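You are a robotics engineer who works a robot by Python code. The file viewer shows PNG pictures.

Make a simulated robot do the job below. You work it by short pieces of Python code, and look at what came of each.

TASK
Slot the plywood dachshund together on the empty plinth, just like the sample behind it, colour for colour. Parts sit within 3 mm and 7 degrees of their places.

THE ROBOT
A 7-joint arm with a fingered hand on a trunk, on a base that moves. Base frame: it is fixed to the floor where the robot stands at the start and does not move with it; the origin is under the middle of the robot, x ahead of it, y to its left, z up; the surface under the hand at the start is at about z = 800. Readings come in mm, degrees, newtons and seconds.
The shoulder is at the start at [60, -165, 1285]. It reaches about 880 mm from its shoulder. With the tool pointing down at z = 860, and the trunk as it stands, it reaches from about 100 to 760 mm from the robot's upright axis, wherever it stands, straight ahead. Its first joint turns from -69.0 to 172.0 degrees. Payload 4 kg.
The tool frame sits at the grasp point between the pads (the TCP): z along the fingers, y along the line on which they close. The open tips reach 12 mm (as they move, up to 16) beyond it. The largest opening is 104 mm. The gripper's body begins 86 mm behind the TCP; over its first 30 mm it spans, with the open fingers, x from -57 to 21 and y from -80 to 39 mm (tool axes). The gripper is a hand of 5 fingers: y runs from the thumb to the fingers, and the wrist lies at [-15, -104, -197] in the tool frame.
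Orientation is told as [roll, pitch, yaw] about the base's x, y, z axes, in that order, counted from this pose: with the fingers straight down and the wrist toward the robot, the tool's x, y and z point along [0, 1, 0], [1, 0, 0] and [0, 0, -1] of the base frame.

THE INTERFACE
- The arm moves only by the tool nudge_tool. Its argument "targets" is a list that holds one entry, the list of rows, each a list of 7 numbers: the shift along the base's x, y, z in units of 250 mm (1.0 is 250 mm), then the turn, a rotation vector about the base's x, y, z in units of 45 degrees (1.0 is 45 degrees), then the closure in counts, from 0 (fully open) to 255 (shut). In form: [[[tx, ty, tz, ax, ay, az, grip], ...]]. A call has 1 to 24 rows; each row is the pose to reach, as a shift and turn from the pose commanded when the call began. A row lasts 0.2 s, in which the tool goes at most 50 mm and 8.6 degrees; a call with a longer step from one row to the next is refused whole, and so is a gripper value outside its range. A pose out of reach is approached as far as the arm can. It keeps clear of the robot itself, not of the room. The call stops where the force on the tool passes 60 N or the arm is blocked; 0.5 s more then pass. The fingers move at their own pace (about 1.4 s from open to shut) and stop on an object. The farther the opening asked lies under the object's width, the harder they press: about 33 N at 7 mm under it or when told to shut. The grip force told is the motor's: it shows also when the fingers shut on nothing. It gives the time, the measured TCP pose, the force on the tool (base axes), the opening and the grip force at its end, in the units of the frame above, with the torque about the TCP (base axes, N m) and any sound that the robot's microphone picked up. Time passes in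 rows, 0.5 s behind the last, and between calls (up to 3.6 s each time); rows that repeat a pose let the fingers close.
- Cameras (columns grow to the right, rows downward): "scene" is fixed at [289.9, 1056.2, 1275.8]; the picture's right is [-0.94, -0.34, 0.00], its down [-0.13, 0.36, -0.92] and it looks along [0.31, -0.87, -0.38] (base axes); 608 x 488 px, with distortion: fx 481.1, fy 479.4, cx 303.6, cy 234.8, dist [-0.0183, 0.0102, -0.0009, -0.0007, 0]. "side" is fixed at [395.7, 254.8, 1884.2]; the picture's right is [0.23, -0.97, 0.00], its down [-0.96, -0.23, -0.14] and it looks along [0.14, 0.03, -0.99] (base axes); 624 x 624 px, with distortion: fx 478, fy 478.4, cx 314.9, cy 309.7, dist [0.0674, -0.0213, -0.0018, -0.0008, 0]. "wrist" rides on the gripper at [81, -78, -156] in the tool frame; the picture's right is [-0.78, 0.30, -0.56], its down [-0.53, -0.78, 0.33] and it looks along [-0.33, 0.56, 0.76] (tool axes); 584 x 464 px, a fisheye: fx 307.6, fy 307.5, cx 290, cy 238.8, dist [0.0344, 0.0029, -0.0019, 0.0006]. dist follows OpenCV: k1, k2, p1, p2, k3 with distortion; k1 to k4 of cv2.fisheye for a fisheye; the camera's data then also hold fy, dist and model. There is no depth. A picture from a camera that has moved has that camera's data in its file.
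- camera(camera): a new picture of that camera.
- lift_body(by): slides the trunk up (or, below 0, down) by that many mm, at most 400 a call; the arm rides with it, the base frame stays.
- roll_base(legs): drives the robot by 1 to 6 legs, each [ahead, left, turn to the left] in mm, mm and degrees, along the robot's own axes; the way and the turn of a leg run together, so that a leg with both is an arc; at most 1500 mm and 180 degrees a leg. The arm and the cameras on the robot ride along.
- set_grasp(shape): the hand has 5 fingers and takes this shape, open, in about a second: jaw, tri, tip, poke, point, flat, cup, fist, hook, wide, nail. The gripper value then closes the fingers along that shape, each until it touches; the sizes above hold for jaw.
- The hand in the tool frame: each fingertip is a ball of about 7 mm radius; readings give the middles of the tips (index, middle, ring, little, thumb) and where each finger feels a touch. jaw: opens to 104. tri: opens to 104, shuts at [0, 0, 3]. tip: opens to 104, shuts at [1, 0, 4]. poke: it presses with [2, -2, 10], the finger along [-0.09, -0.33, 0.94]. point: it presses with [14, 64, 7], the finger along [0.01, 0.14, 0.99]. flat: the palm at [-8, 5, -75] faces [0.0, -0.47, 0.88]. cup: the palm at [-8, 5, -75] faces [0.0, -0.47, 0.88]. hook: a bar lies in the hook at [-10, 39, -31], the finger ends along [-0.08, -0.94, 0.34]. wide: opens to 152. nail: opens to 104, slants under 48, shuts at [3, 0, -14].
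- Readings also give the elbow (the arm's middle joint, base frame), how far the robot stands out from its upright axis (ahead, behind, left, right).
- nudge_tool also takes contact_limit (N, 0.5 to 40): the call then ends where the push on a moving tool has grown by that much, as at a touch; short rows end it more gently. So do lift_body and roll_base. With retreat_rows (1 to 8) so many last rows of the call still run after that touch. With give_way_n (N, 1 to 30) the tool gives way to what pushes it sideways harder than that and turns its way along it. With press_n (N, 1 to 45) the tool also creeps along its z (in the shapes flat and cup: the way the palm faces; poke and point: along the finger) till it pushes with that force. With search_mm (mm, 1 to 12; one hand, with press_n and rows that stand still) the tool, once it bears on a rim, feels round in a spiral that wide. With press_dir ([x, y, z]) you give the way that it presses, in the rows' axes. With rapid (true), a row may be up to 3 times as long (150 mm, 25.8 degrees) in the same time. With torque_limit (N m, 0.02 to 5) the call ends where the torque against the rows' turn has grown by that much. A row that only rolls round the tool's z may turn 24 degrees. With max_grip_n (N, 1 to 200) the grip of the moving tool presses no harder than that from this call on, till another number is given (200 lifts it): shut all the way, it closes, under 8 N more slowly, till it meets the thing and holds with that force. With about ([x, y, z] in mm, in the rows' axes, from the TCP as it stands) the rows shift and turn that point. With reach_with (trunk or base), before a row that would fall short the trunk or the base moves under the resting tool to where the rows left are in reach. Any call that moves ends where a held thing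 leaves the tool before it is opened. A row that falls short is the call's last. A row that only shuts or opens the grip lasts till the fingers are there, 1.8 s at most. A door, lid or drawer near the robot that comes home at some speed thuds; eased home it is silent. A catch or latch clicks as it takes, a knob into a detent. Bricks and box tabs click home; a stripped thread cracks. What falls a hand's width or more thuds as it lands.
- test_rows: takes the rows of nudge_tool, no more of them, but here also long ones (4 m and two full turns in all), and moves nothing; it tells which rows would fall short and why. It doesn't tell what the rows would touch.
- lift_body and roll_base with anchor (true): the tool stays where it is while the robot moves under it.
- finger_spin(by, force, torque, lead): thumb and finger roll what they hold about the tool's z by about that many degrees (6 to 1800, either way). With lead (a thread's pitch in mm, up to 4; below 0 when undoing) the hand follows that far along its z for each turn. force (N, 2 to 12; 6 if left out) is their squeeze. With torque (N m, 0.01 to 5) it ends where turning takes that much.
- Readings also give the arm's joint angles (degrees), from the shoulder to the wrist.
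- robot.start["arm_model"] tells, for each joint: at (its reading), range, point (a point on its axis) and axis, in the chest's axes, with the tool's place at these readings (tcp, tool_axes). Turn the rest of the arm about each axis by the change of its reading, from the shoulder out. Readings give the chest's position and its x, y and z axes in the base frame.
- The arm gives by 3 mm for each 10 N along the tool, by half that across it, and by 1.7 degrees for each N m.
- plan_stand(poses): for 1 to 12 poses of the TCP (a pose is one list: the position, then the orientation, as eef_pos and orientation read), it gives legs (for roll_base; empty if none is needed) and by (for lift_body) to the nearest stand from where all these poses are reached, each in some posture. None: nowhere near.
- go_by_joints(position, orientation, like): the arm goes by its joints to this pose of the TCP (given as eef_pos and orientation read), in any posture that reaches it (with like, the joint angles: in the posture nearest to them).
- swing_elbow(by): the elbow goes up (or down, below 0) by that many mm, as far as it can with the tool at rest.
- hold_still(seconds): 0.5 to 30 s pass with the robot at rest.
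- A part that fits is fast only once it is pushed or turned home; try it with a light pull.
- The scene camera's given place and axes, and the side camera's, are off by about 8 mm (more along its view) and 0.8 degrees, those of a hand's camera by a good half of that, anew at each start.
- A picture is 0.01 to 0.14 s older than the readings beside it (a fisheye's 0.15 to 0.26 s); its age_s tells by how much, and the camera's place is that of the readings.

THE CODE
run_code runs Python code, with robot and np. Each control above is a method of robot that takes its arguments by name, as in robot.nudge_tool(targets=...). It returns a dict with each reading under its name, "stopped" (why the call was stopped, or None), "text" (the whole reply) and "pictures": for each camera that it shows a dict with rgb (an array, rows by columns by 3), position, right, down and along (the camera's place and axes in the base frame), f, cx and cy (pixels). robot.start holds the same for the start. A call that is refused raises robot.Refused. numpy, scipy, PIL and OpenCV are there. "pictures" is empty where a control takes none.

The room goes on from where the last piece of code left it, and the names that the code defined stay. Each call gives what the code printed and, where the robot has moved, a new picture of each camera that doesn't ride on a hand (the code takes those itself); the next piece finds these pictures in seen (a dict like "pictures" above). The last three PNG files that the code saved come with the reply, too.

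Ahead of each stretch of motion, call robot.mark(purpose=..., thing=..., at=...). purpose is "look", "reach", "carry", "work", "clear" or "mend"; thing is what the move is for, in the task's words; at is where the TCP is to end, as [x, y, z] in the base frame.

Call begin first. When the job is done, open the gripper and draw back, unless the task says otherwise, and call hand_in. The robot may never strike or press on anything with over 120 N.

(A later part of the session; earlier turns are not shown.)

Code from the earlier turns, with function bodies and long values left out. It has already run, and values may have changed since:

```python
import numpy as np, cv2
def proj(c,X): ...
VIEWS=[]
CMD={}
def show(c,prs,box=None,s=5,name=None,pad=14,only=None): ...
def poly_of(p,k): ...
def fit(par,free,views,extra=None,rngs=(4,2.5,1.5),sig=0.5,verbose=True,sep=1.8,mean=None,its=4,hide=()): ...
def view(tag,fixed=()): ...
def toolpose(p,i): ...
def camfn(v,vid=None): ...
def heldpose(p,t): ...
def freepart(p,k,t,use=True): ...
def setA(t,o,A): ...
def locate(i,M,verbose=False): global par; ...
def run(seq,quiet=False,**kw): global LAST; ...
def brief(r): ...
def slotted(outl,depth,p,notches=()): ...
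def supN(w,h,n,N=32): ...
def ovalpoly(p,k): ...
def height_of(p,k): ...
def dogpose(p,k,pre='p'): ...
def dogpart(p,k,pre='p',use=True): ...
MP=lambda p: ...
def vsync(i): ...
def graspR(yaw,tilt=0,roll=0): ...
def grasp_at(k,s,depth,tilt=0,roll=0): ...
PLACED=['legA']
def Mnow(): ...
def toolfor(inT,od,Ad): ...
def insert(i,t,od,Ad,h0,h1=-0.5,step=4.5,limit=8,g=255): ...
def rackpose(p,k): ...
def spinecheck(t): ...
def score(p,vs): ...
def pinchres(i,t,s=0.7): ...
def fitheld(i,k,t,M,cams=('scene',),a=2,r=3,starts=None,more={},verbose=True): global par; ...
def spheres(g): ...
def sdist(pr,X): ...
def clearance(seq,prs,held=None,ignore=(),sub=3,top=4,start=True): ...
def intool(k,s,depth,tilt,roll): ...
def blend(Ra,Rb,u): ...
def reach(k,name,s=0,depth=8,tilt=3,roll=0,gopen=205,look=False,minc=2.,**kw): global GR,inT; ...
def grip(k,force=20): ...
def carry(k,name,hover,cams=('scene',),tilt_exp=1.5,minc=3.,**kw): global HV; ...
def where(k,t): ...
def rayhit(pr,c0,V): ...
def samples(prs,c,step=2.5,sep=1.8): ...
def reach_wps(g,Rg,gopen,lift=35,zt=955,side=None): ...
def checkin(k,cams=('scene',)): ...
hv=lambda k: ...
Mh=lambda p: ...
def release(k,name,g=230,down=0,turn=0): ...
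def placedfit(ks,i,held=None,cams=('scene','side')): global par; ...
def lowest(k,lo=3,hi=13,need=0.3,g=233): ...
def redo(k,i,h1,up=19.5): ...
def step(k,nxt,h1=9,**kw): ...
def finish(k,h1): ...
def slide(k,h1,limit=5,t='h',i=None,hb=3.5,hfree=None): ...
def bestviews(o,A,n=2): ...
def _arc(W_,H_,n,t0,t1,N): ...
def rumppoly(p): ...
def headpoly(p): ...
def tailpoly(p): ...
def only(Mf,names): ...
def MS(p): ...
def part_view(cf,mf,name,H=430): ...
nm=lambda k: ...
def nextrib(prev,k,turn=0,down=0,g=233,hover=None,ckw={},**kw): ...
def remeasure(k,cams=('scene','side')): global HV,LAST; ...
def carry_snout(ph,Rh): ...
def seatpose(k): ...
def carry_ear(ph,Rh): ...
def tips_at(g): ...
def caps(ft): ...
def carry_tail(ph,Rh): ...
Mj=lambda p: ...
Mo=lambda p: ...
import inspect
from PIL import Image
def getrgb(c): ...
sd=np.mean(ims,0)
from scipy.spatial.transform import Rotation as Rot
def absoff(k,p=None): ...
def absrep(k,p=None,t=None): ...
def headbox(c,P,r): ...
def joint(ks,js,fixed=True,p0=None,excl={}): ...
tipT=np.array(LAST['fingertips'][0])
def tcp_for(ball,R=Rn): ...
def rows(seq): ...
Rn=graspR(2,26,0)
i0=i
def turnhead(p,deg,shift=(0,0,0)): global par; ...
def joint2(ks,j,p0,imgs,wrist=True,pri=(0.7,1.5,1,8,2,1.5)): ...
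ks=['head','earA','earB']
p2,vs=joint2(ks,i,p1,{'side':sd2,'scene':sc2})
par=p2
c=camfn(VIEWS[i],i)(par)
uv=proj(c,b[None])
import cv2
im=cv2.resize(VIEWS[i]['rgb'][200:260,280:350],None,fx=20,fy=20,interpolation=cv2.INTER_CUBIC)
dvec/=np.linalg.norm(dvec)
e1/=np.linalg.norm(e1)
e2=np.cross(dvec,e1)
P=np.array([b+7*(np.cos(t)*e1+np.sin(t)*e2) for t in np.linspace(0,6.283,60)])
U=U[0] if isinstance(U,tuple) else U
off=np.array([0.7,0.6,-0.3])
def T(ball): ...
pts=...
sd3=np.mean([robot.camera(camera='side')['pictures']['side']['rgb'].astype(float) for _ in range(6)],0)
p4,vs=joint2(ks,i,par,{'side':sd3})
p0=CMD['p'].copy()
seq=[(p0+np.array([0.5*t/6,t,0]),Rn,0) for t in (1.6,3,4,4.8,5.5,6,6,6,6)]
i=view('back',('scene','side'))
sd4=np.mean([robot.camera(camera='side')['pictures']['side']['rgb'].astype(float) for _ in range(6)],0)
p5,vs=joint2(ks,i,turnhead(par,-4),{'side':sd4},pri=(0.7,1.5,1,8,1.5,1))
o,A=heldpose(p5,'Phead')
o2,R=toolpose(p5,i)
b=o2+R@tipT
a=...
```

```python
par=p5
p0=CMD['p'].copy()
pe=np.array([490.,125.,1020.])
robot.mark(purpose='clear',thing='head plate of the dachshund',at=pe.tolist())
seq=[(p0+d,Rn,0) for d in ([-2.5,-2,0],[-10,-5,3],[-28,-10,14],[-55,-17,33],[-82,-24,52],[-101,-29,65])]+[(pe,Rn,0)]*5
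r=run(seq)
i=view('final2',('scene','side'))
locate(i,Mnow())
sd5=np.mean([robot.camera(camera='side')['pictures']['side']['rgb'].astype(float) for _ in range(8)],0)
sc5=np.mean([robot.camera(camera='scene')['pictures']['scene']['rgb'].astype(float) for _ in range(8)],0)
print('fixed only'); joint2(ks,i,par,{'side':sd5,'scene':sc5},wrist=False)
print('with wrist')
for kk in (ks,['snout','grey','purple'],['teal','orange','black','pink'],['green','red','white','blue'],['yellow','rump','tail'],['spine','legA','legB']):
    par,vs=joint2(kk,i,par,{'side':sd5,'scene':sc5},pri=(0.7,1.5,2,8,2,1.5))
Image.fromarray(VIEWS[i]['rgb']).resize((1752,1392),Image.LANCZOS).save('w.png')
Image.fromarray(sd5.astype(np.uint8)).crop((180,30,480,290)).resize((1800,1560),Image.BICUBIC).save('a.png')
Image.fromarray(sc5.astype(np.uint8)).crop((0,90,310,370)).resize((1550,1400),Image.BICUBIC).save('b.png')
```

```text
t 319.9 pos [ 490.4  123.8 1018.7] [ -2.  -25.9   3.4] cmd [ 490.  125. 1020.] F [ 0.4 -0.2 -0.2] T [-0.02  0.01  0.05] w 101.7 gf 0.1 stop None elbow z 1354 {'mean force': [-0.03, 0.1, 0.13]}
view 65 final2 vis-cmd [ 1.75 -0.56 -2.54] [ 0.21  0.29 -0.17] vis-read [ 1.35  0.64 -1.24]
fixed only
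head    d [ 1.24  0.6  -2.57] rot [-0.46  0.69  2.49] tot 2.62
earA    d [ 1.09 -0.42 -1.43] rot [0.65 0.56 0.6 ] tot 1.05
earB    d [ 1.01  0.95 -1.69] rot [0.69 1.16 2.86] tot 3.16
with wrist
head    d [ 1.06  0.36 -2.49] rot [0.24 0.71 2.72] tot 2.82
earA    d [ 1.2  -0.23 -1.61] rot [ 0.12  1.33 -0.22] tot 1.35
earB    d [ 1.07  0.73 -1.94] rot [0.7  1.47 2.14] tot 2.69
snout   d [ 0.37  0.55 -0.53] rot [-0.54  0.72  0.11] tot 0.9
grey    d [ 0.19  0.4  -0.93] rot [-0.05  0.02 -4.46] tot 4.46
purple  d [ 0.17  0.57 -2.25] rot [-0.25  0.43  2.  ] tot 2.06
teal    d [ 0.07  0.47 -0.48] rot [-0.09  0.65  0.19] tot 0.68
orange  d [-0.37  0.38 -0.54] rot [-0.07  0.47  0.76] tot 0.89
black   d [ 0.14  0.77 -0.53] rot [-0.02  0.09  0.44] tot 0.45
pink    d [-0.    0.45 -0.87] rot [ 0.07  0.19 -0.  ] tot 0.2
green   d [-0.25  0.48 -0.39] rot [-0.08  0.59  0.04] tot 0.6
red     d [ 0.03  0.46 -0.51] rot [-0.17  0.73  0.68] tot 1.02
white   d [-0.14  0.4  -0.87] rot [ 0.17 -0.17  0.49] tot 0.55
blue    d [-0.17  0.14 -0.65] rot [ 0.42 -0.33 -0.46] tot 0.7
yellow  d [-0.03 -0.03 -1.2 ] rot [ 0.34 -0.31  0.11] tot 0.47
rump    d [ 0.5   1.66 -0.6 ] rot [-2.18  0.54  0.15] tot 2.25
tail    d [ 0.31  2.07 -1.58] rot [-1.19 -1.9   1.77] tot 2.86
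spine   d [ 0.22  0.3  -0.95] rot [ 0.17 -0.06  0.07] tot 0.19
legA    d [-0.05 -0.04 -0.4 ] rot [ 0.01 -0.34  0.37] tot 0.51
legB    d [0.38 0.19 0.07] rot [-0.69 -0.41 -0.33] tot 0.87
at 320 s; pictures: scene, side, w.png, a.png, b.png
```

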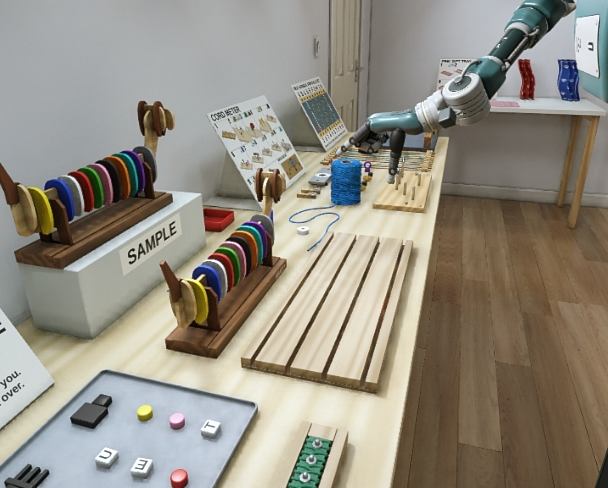

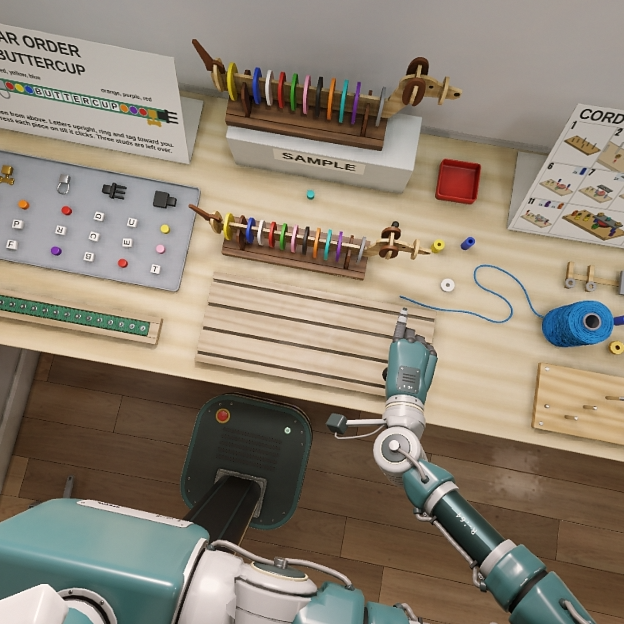

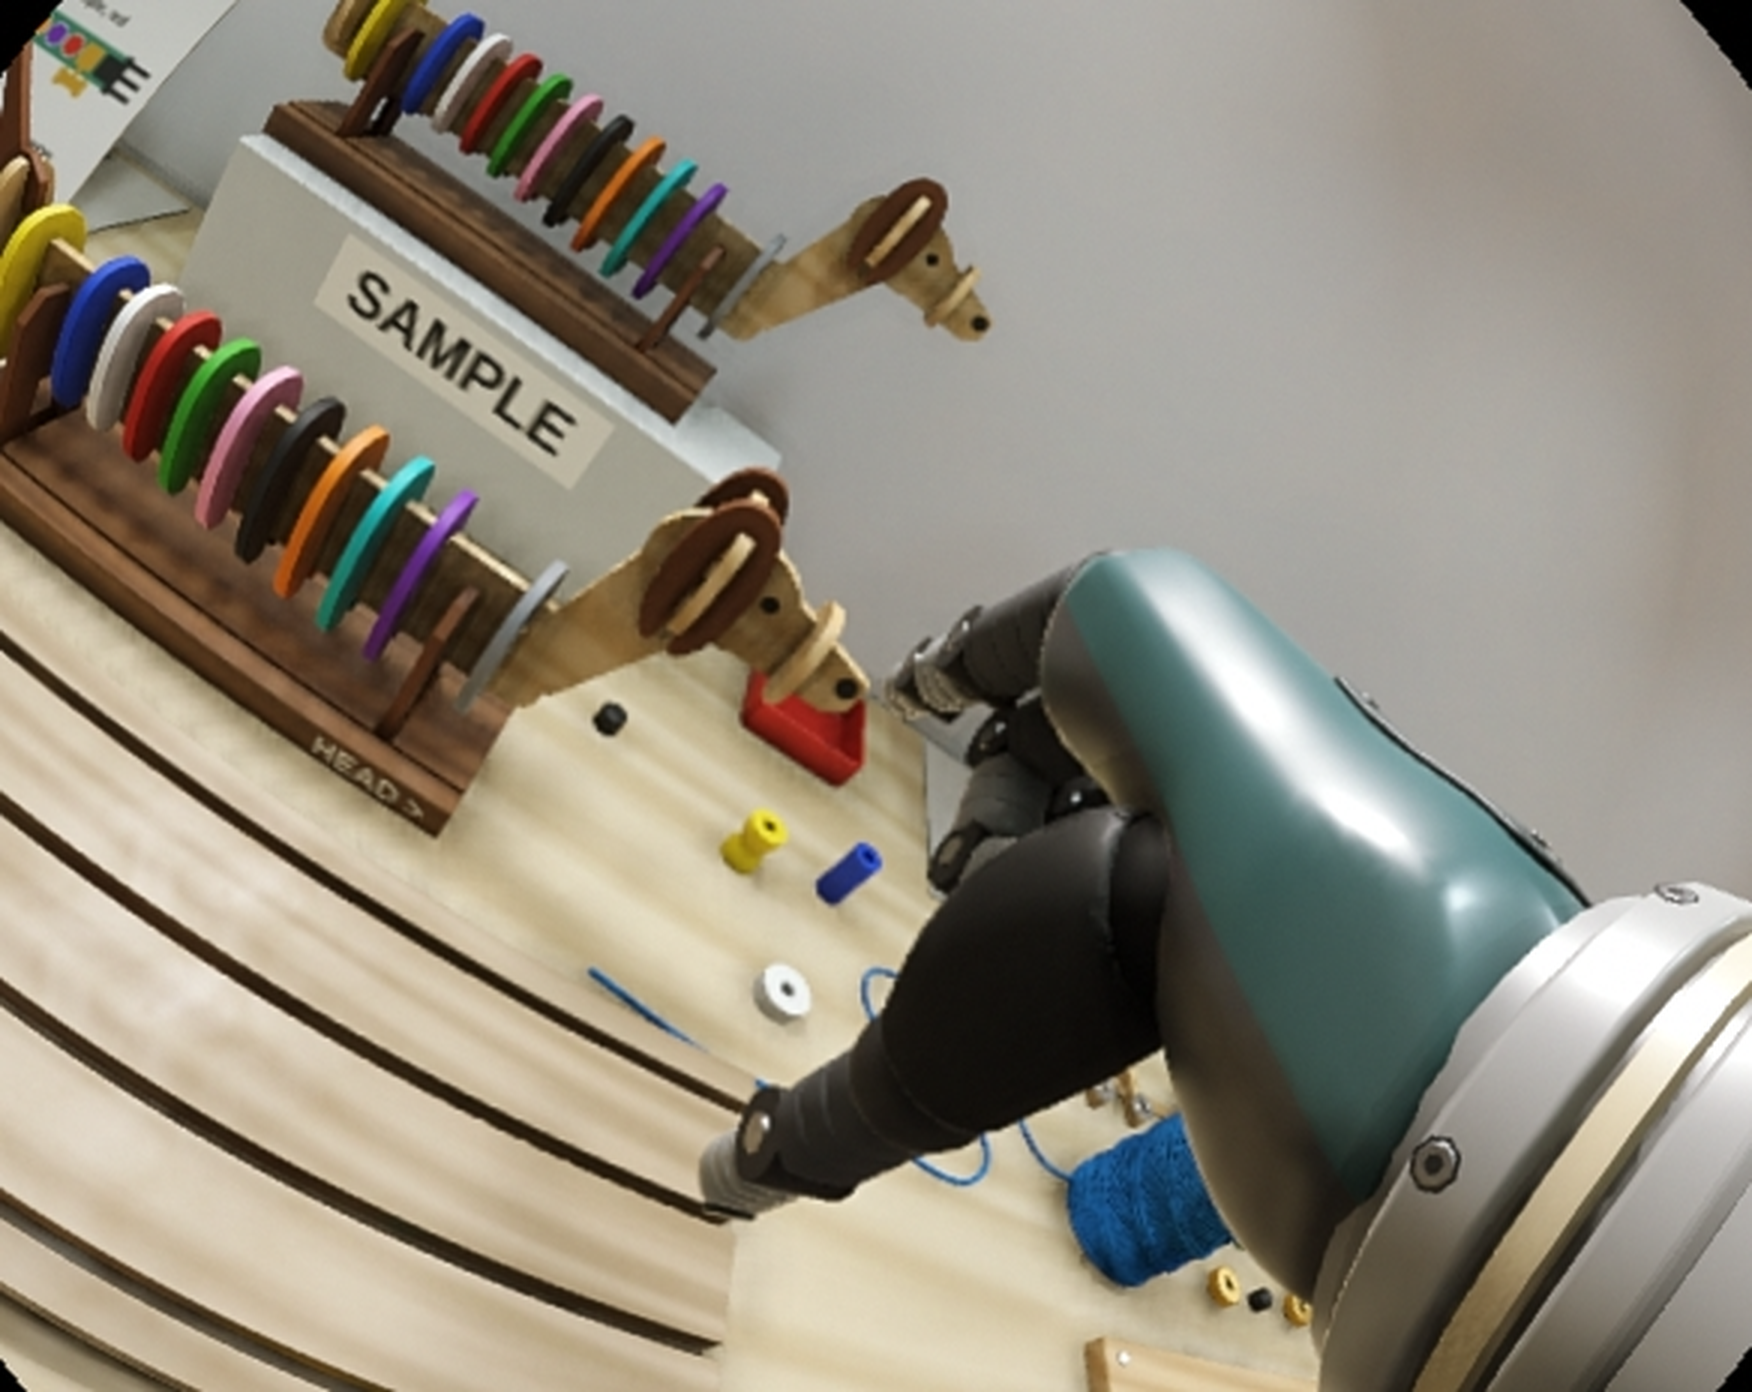

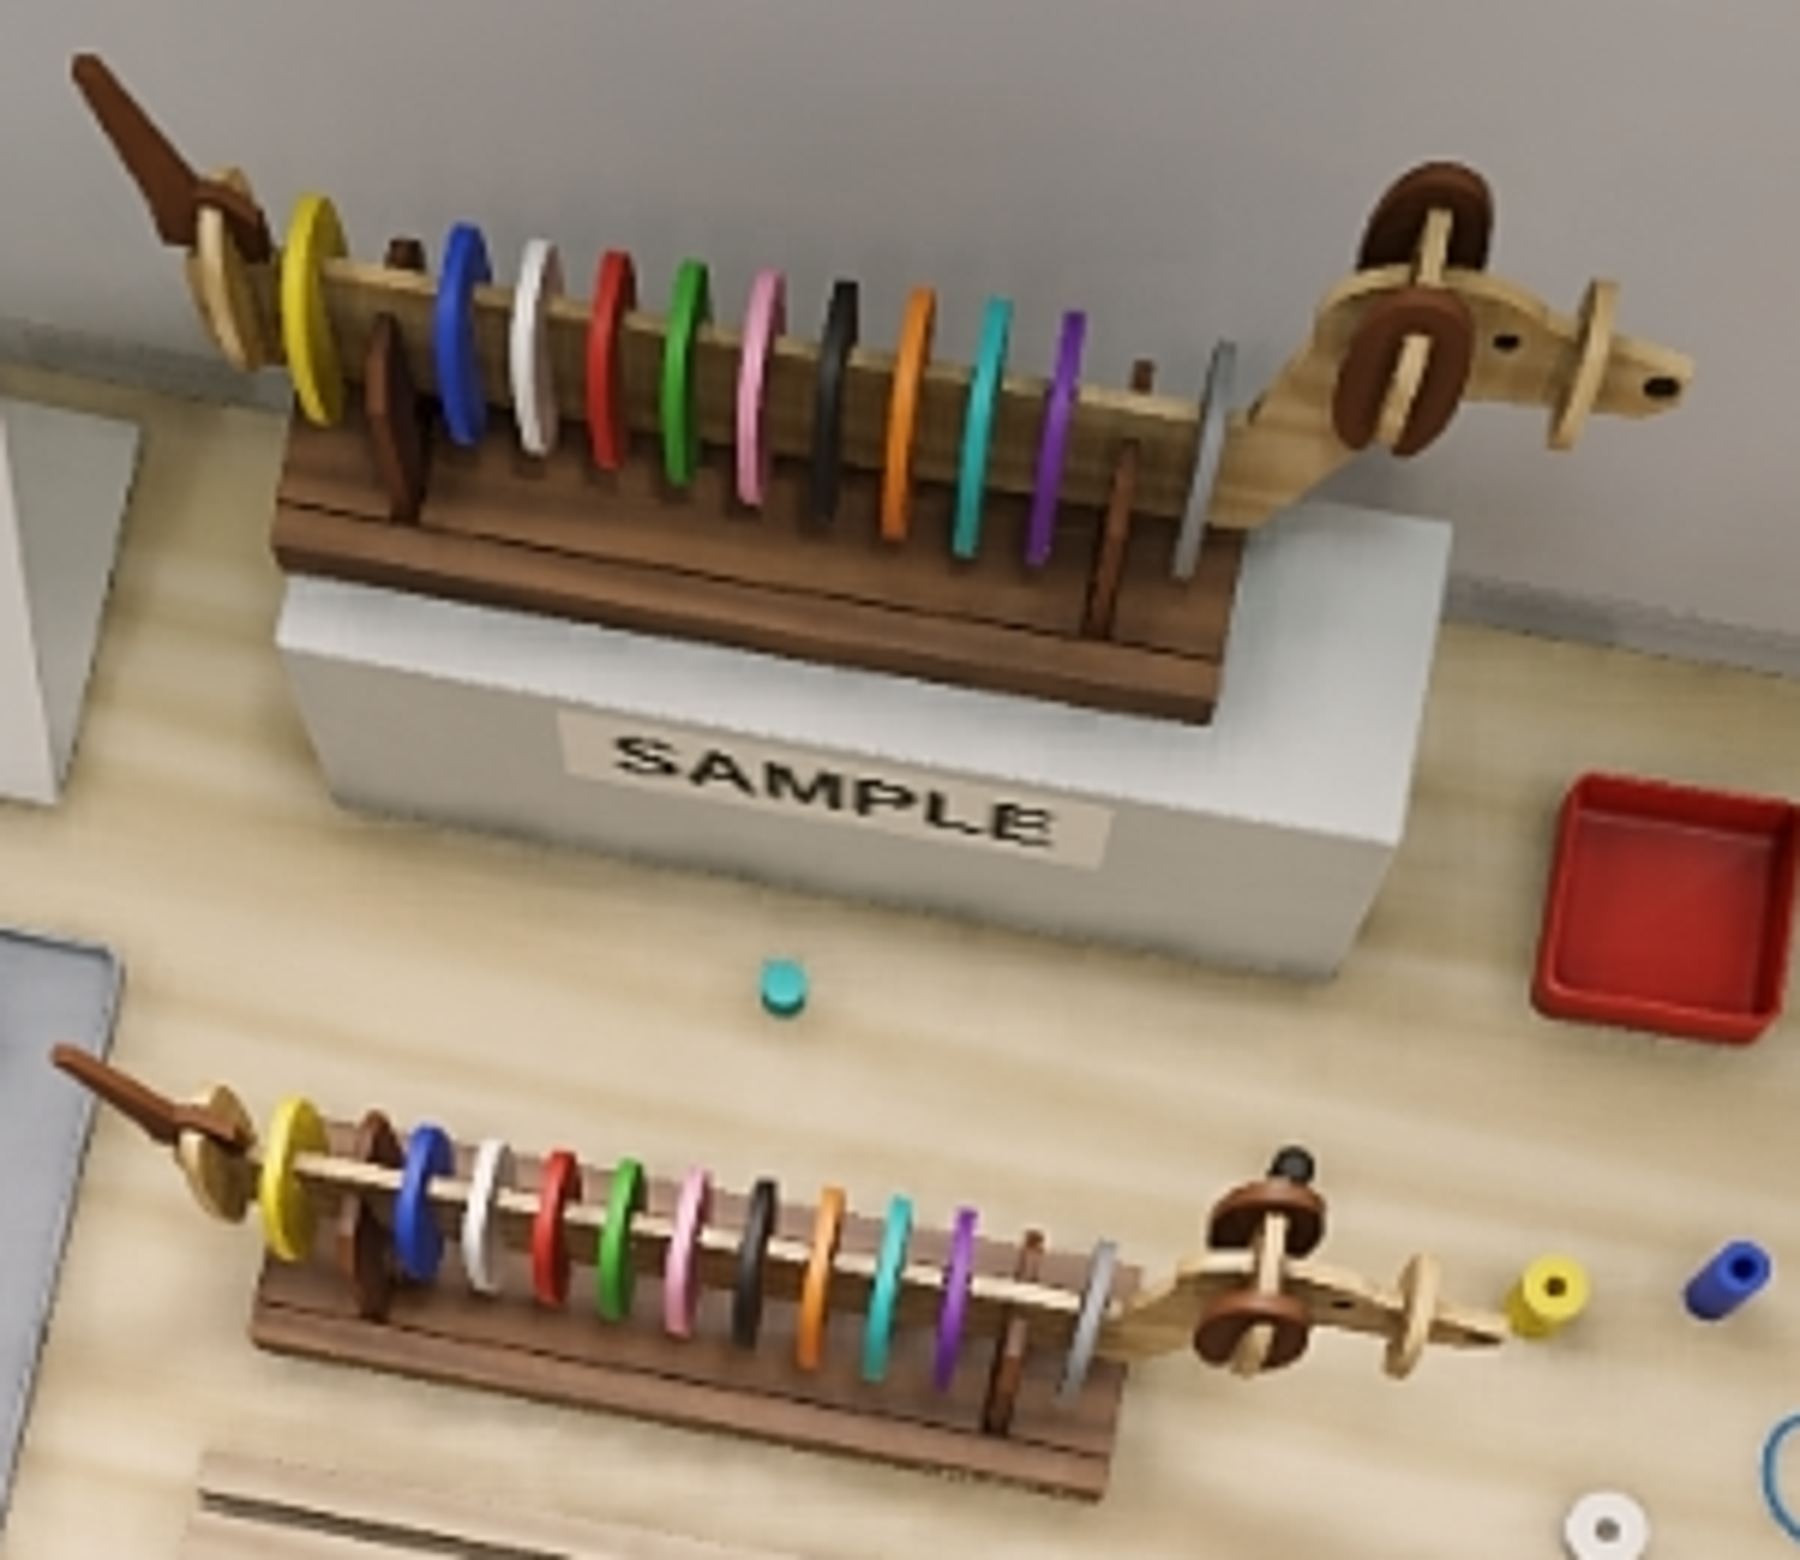

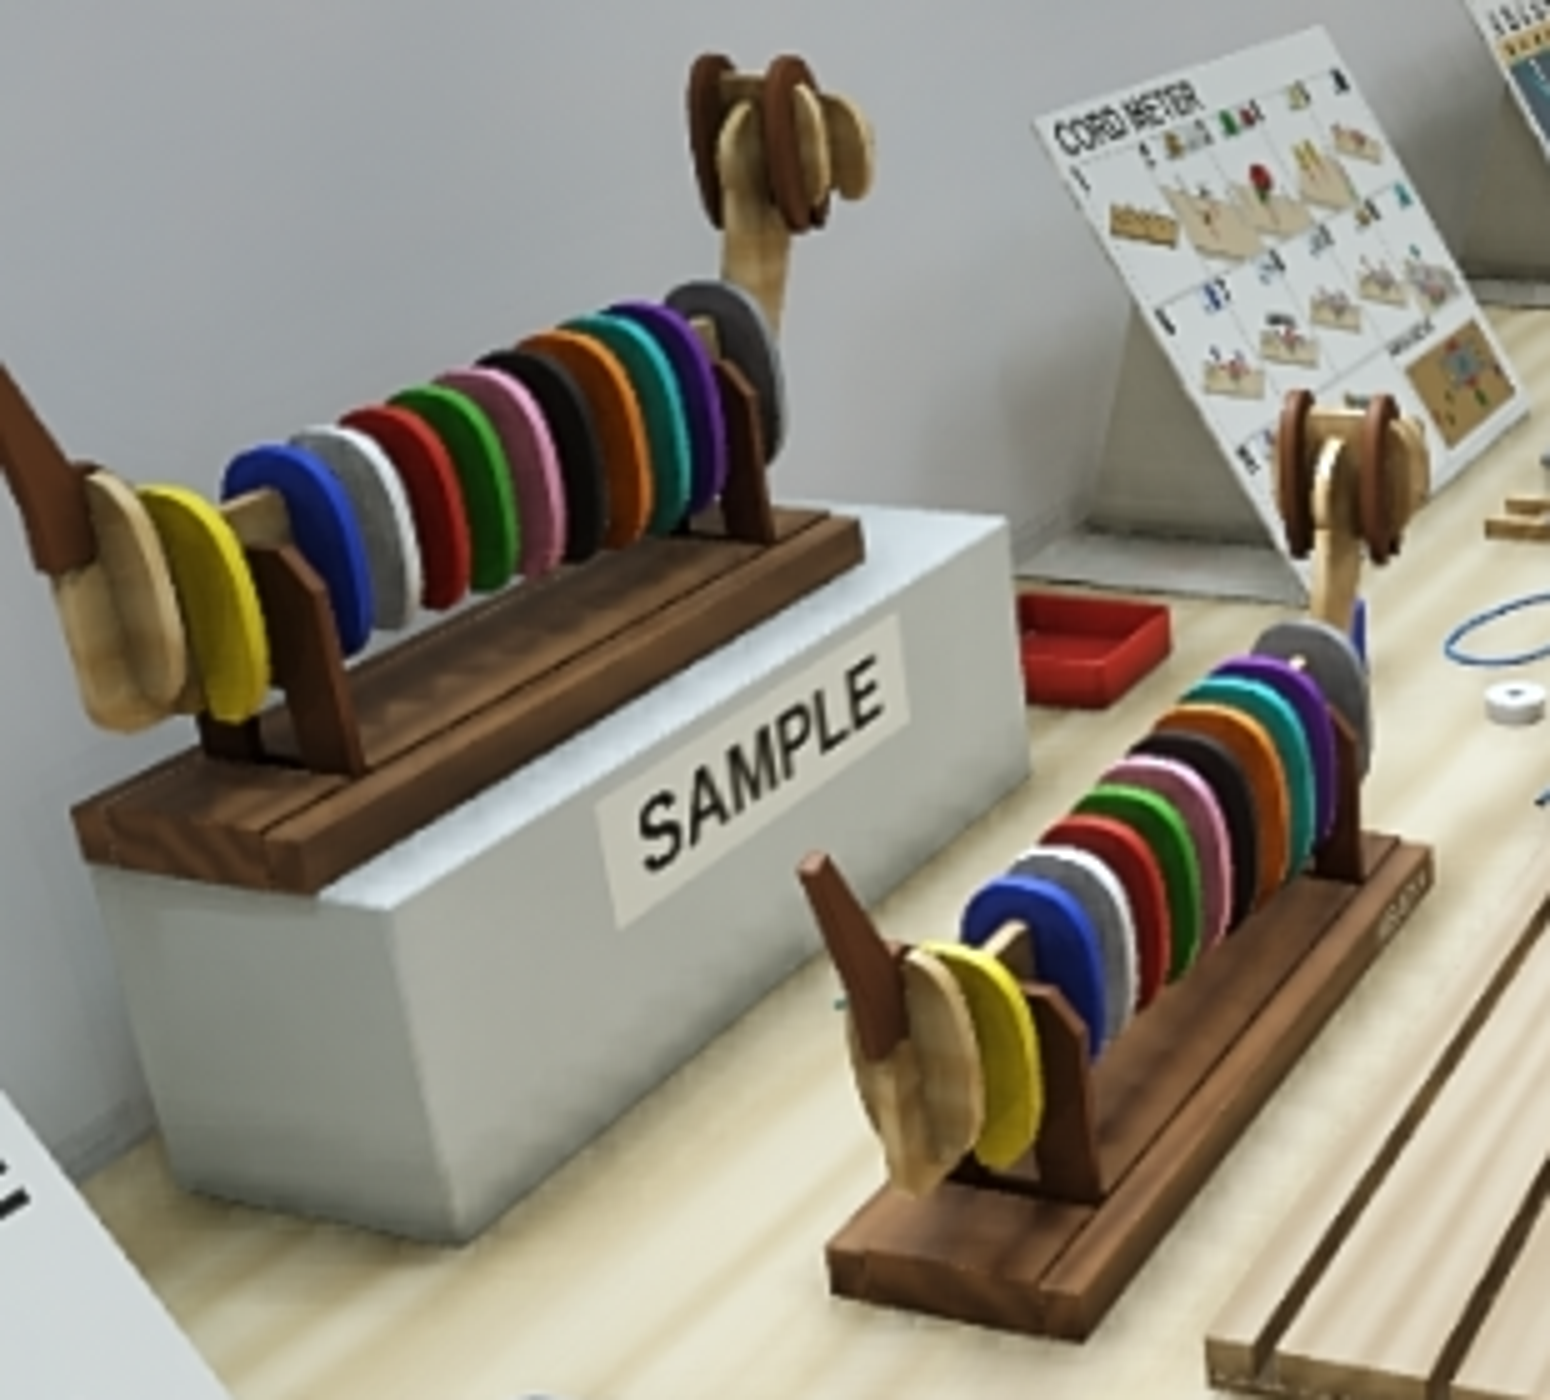

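```python
sv=dict(par)
names=list(PLACED)
par=dict(sv)
for k in names: setA('S'+k,*dogpose(par,k,'s'))
ps=dict(par)
def srep(k,p):
    o,A=heldpose(p,'S'+k); o0,A0=dogpose(p,k,'s')
    print(f'sample {k:7s} d',np.round(o-o0,2),'rot',np.round(np.degrees(Rot.from_matrix(A@A0.T).as_rotvec()),2))
def sfit(kk,p,js):
    def Mx(p):
        L=[freepart(p,k,'S'+k) for k in names]
        for q in L: q.use=q.name in kk
        return L
    vs=[(camfn(VIEWS[j],j),Mx) for j in js]
    for cam,im in (('side',sd5),('scene',sc5)):
        c=dict(VIEWS[65]['fx'][cam]); c['rgb']=im; c.pop('_im',None); vs.append((camfn(c),Mx))
    fr={}
    for k in kk: fr.update(dict(zip(['S'+k+s for s in ('x','y','z','yaw','lean','roll')],(0.7,1.5,2,8,2,1.5))))
    p=fit(p,fr,vs,rngs=(3,2,1.5,1.5),sep=1.5,verbose=False)
    for k in kk: srep(k,p)
    return p
for kk in (['spine','legA','legB'],['head','earA','earB','snout'],['purple','grey','teal'],['yellow','rump','tail']):
    ps=sfit(kk,ps,[60,65])
par=dict(sv)
print('built, view 60'); pt,vs=joint2(['yellow','rump','tail','blue'],60,par,{'side':sd5,'scene':sc5},pri=(0.7,2,2,8,3,3))
show(vs[0][0](pt),Mnow()(pt),box=(150,80,270,220),s=12,name='w.png');
```

```text
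sample spine   d [ 0.54 -0.5  -0.66] rot [ 0.21 -0.11 -0.04]
sample legA    d [ 0.31 -0.65  0.33] rot [-0.21 -0.43 -0.21]
sample legB    d [ 0.01 -0.32  0.44] rot [-0.42 -0.14  0.05]
sample head    d [-0.13 -0.24  0.01] rot [-0.93  0.59 -0.61]
sample earA    d [ 0.05 -0.35 -0.52] rot [ 0.5   0.95 -0.74]
sample earB    d [-0.07 -0.12 -0.38] rot [0.13 0.46 1.62]
sample snout   d [-0.12 -0.18 -0.51] rot [-0.32  0.19  0.11]
sample purple  d [-0.05 -0.47 -0.33] rot [-0.05  0.33 -0.06]
sample grey    d [-0.16 -0.29 -0.26] rot [-0.3   0.1   0.22]
sample teal    d [ 0.04 -0.6  -0.09] rot [ 0.12  0.46 -0.03]
sample yellow  d [ 0.35 -0.36 -0.37] rot [-0.12 -0.11  0.5 ]
sample rump    d [ 0.32 -0.25 -0.02] rot [-0.33 -0.16  0.26]
sample tail    d [ 0.29 -0.14  0.09] rot [-0.14 -0.05 -0.62]
built, view 60
yellow  d [ 0.1   0.06 -0.91] rot [-0.03 -0.06 -0.31] tot 0.32
rump    d [ 0.77  1.64 -0.25] rot [-1.67  1.19  0.28] tot 2.07
tail    d [ 0.39  3.77 -0.58] rot [-6.43 -0.52 -0.06] tot 6.45
blue    d [-0.28  0.26 -0.34] rot [-0.15 -0.62 -0.6 ] tot 0.87
at 320 s; pictures: w.png
```

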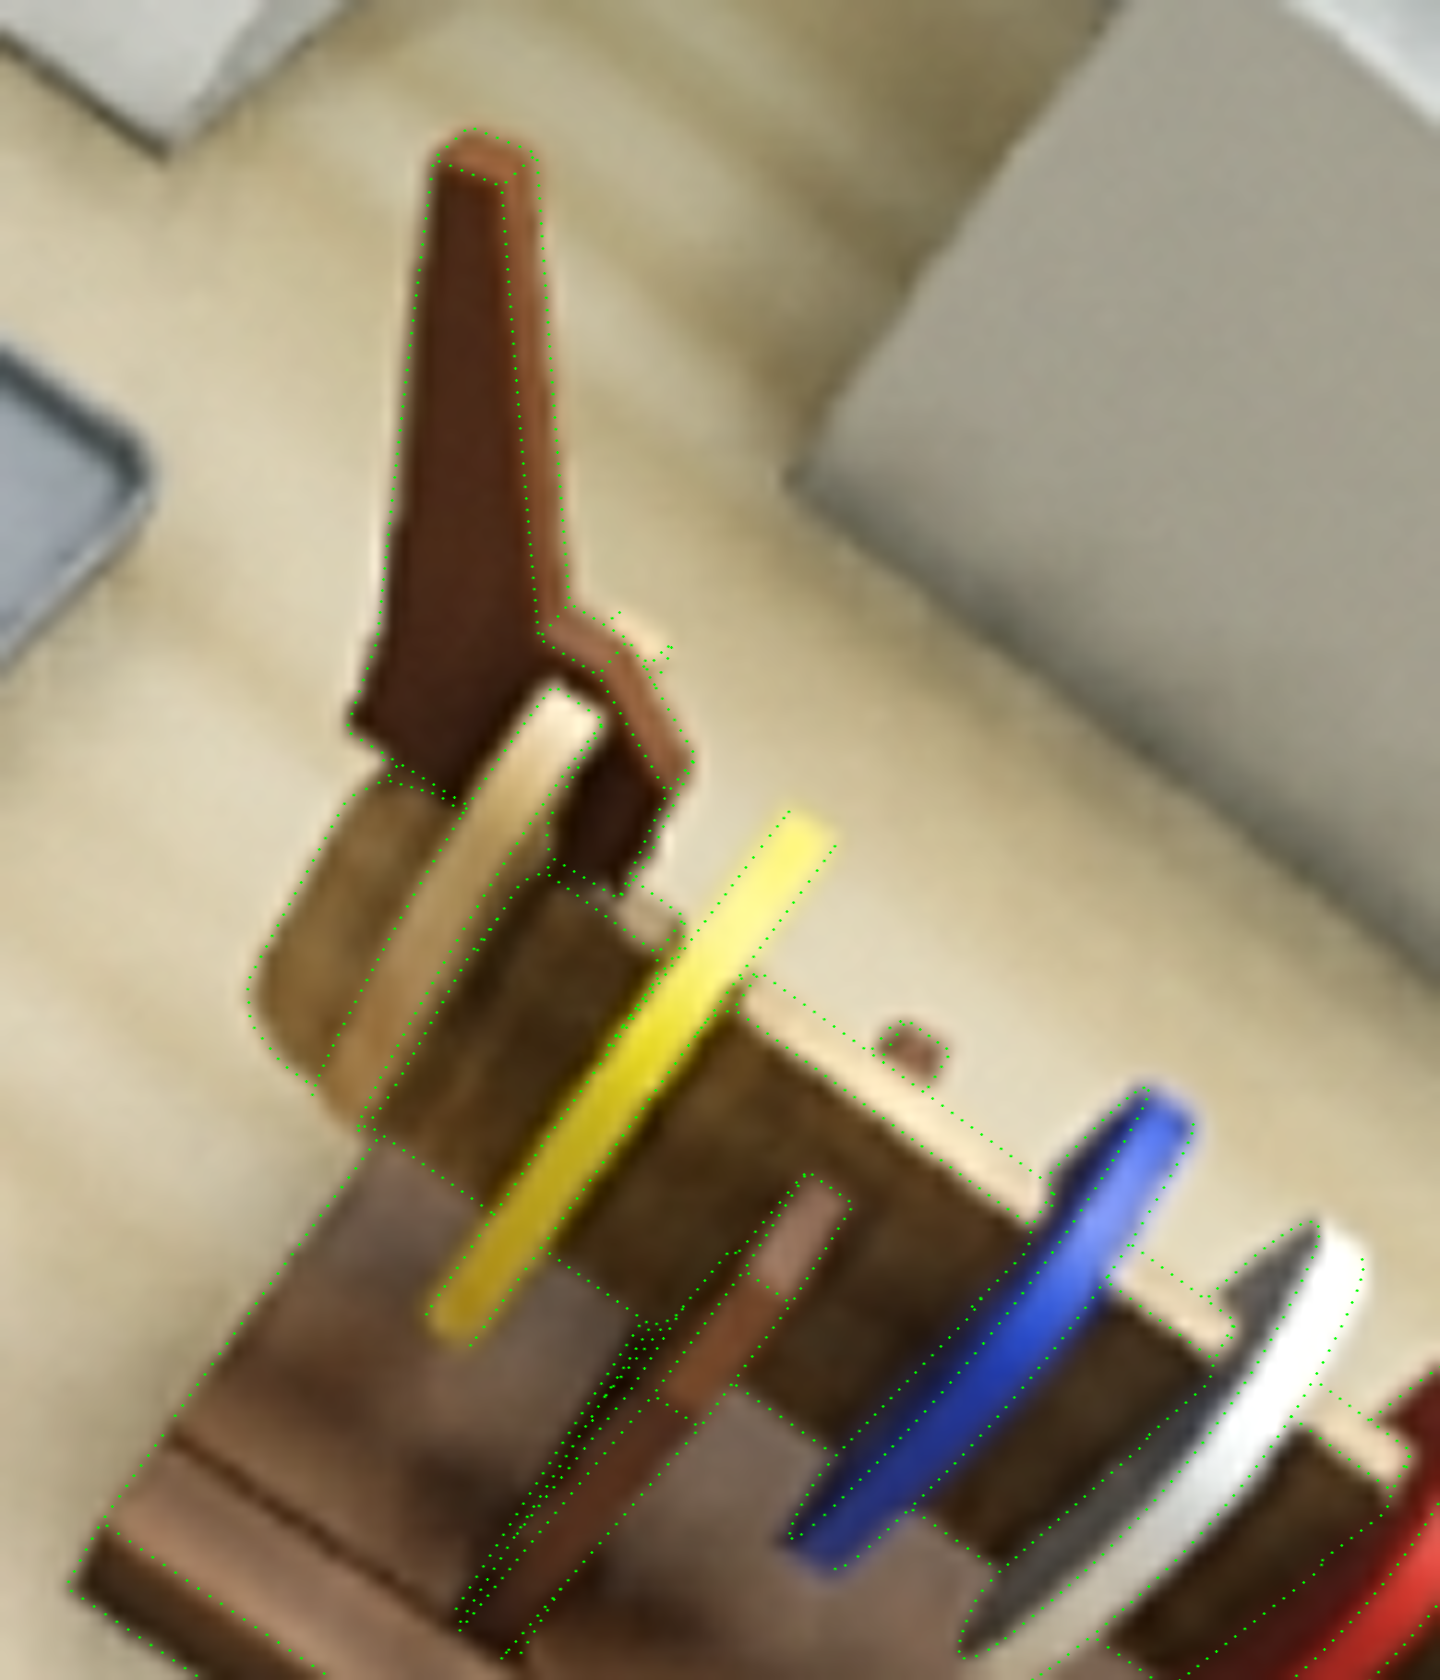

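```python
def areac(P):
    P=np.array(P); x,y=P[:,0],P[:,1]; x2,y2=np.roll(x,-1),np.roll(y,-1); cr=x*y2-x2*y; A=cr.sum()/2
    return abs(A),np.array([((x+x2)*cr).sum(),((y+y2)*cr).sum()])/(6*A)
for k in ('tail','rump'):
    P=poly_of(par,k); print(k,np.round(P,1).tolist()); print(areac(P))
print(dogpose(par,'tail'),dogpose(par,'rump'))
pt2=pt
for it in range(2):
    print('view 60 + fixed'); pt2,vs=joint2(['yellow','rump','tail','blue'],60,pt2,{'side':sd5,'scene':sc5},pri=(0.7,2,2,8,3,5))
print('view 60 only'); _=joint2(['yellow','rump','tail','blue'],60,pt2,{},pri=(0.5,2,2,3,1,5))
print('fixed only'); _=joint2(['rump','tail'],65,pt2,{'side':sd5,'scene':sc5},wrist=False,pri=(0.7,2,2,8,3,5))
o,A=heldpose(pt2,'Ptail'); o0,A0=dogpose(pt2,'tail'); a,c=areac(poly_of(par,'tail'))
for nm,q in (('top',[0,0]),('slot end',[0,-par['tail_d']]),('bottom',[0,-par['tail_h']]),('com',c)):
    q=np.r_[q,0]; print(nm,np.round(o+A@q-o0-A0@q,2))
for j in (56,58,59):
    try: show(camfn(VIEWS[j],j)(par),[freepart(par,'tail','Ptail')] if j==59 else Mnow()(par),box=(220,170,380,330),s=8,name=f't{j}.png')
    except Exception as e: print(j,e)
```

```text
tail [[3.4, -16.6], [3.4, -23.3], [4.8, -26.8], [20.0, -26.8], [20.0, -12.4], [30.4, 45.5], [23.6, 46.9], [4.7, 0.0], [-2.2, 0.0], [-13.2, -9.2], [-13.2, -26.8], [-4.8, -26.8], [-3.4, -23.3], [-3.4, -16.6]]
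(np.float64(1352.8079051343752), array([10.95,  0.86]))
rump [[3.4, -42.9], [3.4, -67.7], [4.8, -71.2], [9.1, -69.9], [12.5, -67.4], [15.2, -63.9], [17.3, -59.3], [18.9, -53.6], [19.8, -46.5], [20.1, -35.8], [19.8, -25.0], [18.9, -18.0], [17.3, -12.2], [15.2, -7.7], [12.5, -4.1], [9.1, -1.7], [4.8, -0.3], [3.4, -3.8], [3.4, -13.6], [-3.4, -13.6], [-3.4, -3.8], [-4.8, -0.3], [-9.1, -1.7], [-12.5, -4.1], [-15.2, -7.7], [-17.3, -12.2], [-18.9, -18.0], [-19.8, -25.0], [-20.1, -35.8], [-19.8, -46.5], [-18.9, -53.6], [-17.3, -59.3], [-15.2, -63.9], [-12.5, -67.4], [-9.1, -69.9], [-4.8, -71.2], [-3.4, -67.7], [-3.4, -42.9]]
(np.float64(2163.7029144836274), array([  0.  , -35.07]))
(array([667.91, 531.05, 938.26]), array([[-0.04,  0.  ,  1.  ],
       [ 1.  ,  0.  ,  0.04],
       [ 0.  ,  1.  ,  0.  ]])) (array([667.91, 531.05, 935.23]), array([[-1.  ,  0.  , -0.04],
       [-0.04,  0.  ,  1.  ],
       [ 0.  ,  1.  ,  0.  ]]))
view 60 + fixed
yellow  d [ 0.25  0.09 -0.85] rot [-0.12  0.12 -0.27] tot 0.32
rump    d [ 0.92  1.68 -0.12] rot [-1.85  1.33  0.34] tot 2.3
tail    d [ 0.42  3.77 -0.5 ] rot [-6.59 -0.41  0.11] tot 6.6
blue    d [-0.35  0.26 -0.34] rot [-0.18 -0.7  -0.62] tot 0.95
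view 60 + fixed
yellow  d [ 0.33  0.12 -0.85] rot [-0.11  0.28 -0.33] tot 0.45
rump    d [ 0.96  1.66 -0.07] rot [-1.78  1.36  0.22] tot 2.25
tail    d [ 0.39  3.83 -0.43] rot [-6.51 -0.43 -0.02] tot 6.52
blue    d [-0.39  0.29 -0.31] rot [-0.17 -0.8  -0.62] tot 1.02
view 60 only
yellow  d [ 0.32  0.25 -0.79] rot [-0.11  1.2  -0.09] tot 1.21
rump    d [ 0.96  2.22 -0.07] rot [-1.66  1.09  1.6 ] tot 2.55
tail    d [ 0.39  3.98 -0.52] rot [-6.53 -0.52  0.23] tot 6.56
blue    d [-0.42  0.32 -0.64] rot [-0.12 -0.11 -0.59] tot 0.62
fixed only
rump    d [ 0.92  1.6  -0.03] rot [-2.2   1.01 -0.07] tot 2.42
tail    d [ 0.41  3.6  -0.48] rot [-6.58 -0.32 -0.06] tot 6.59
top [ 0.39  3.83 -0.43]
slot end [ 0.51  1.95 -0.33]
bottom [ 0.59  0.8  -0.26]
com [ 0.39  3.86 -1.68]
at 320 s; pictures: t56.png, t58.png, t59.png
```

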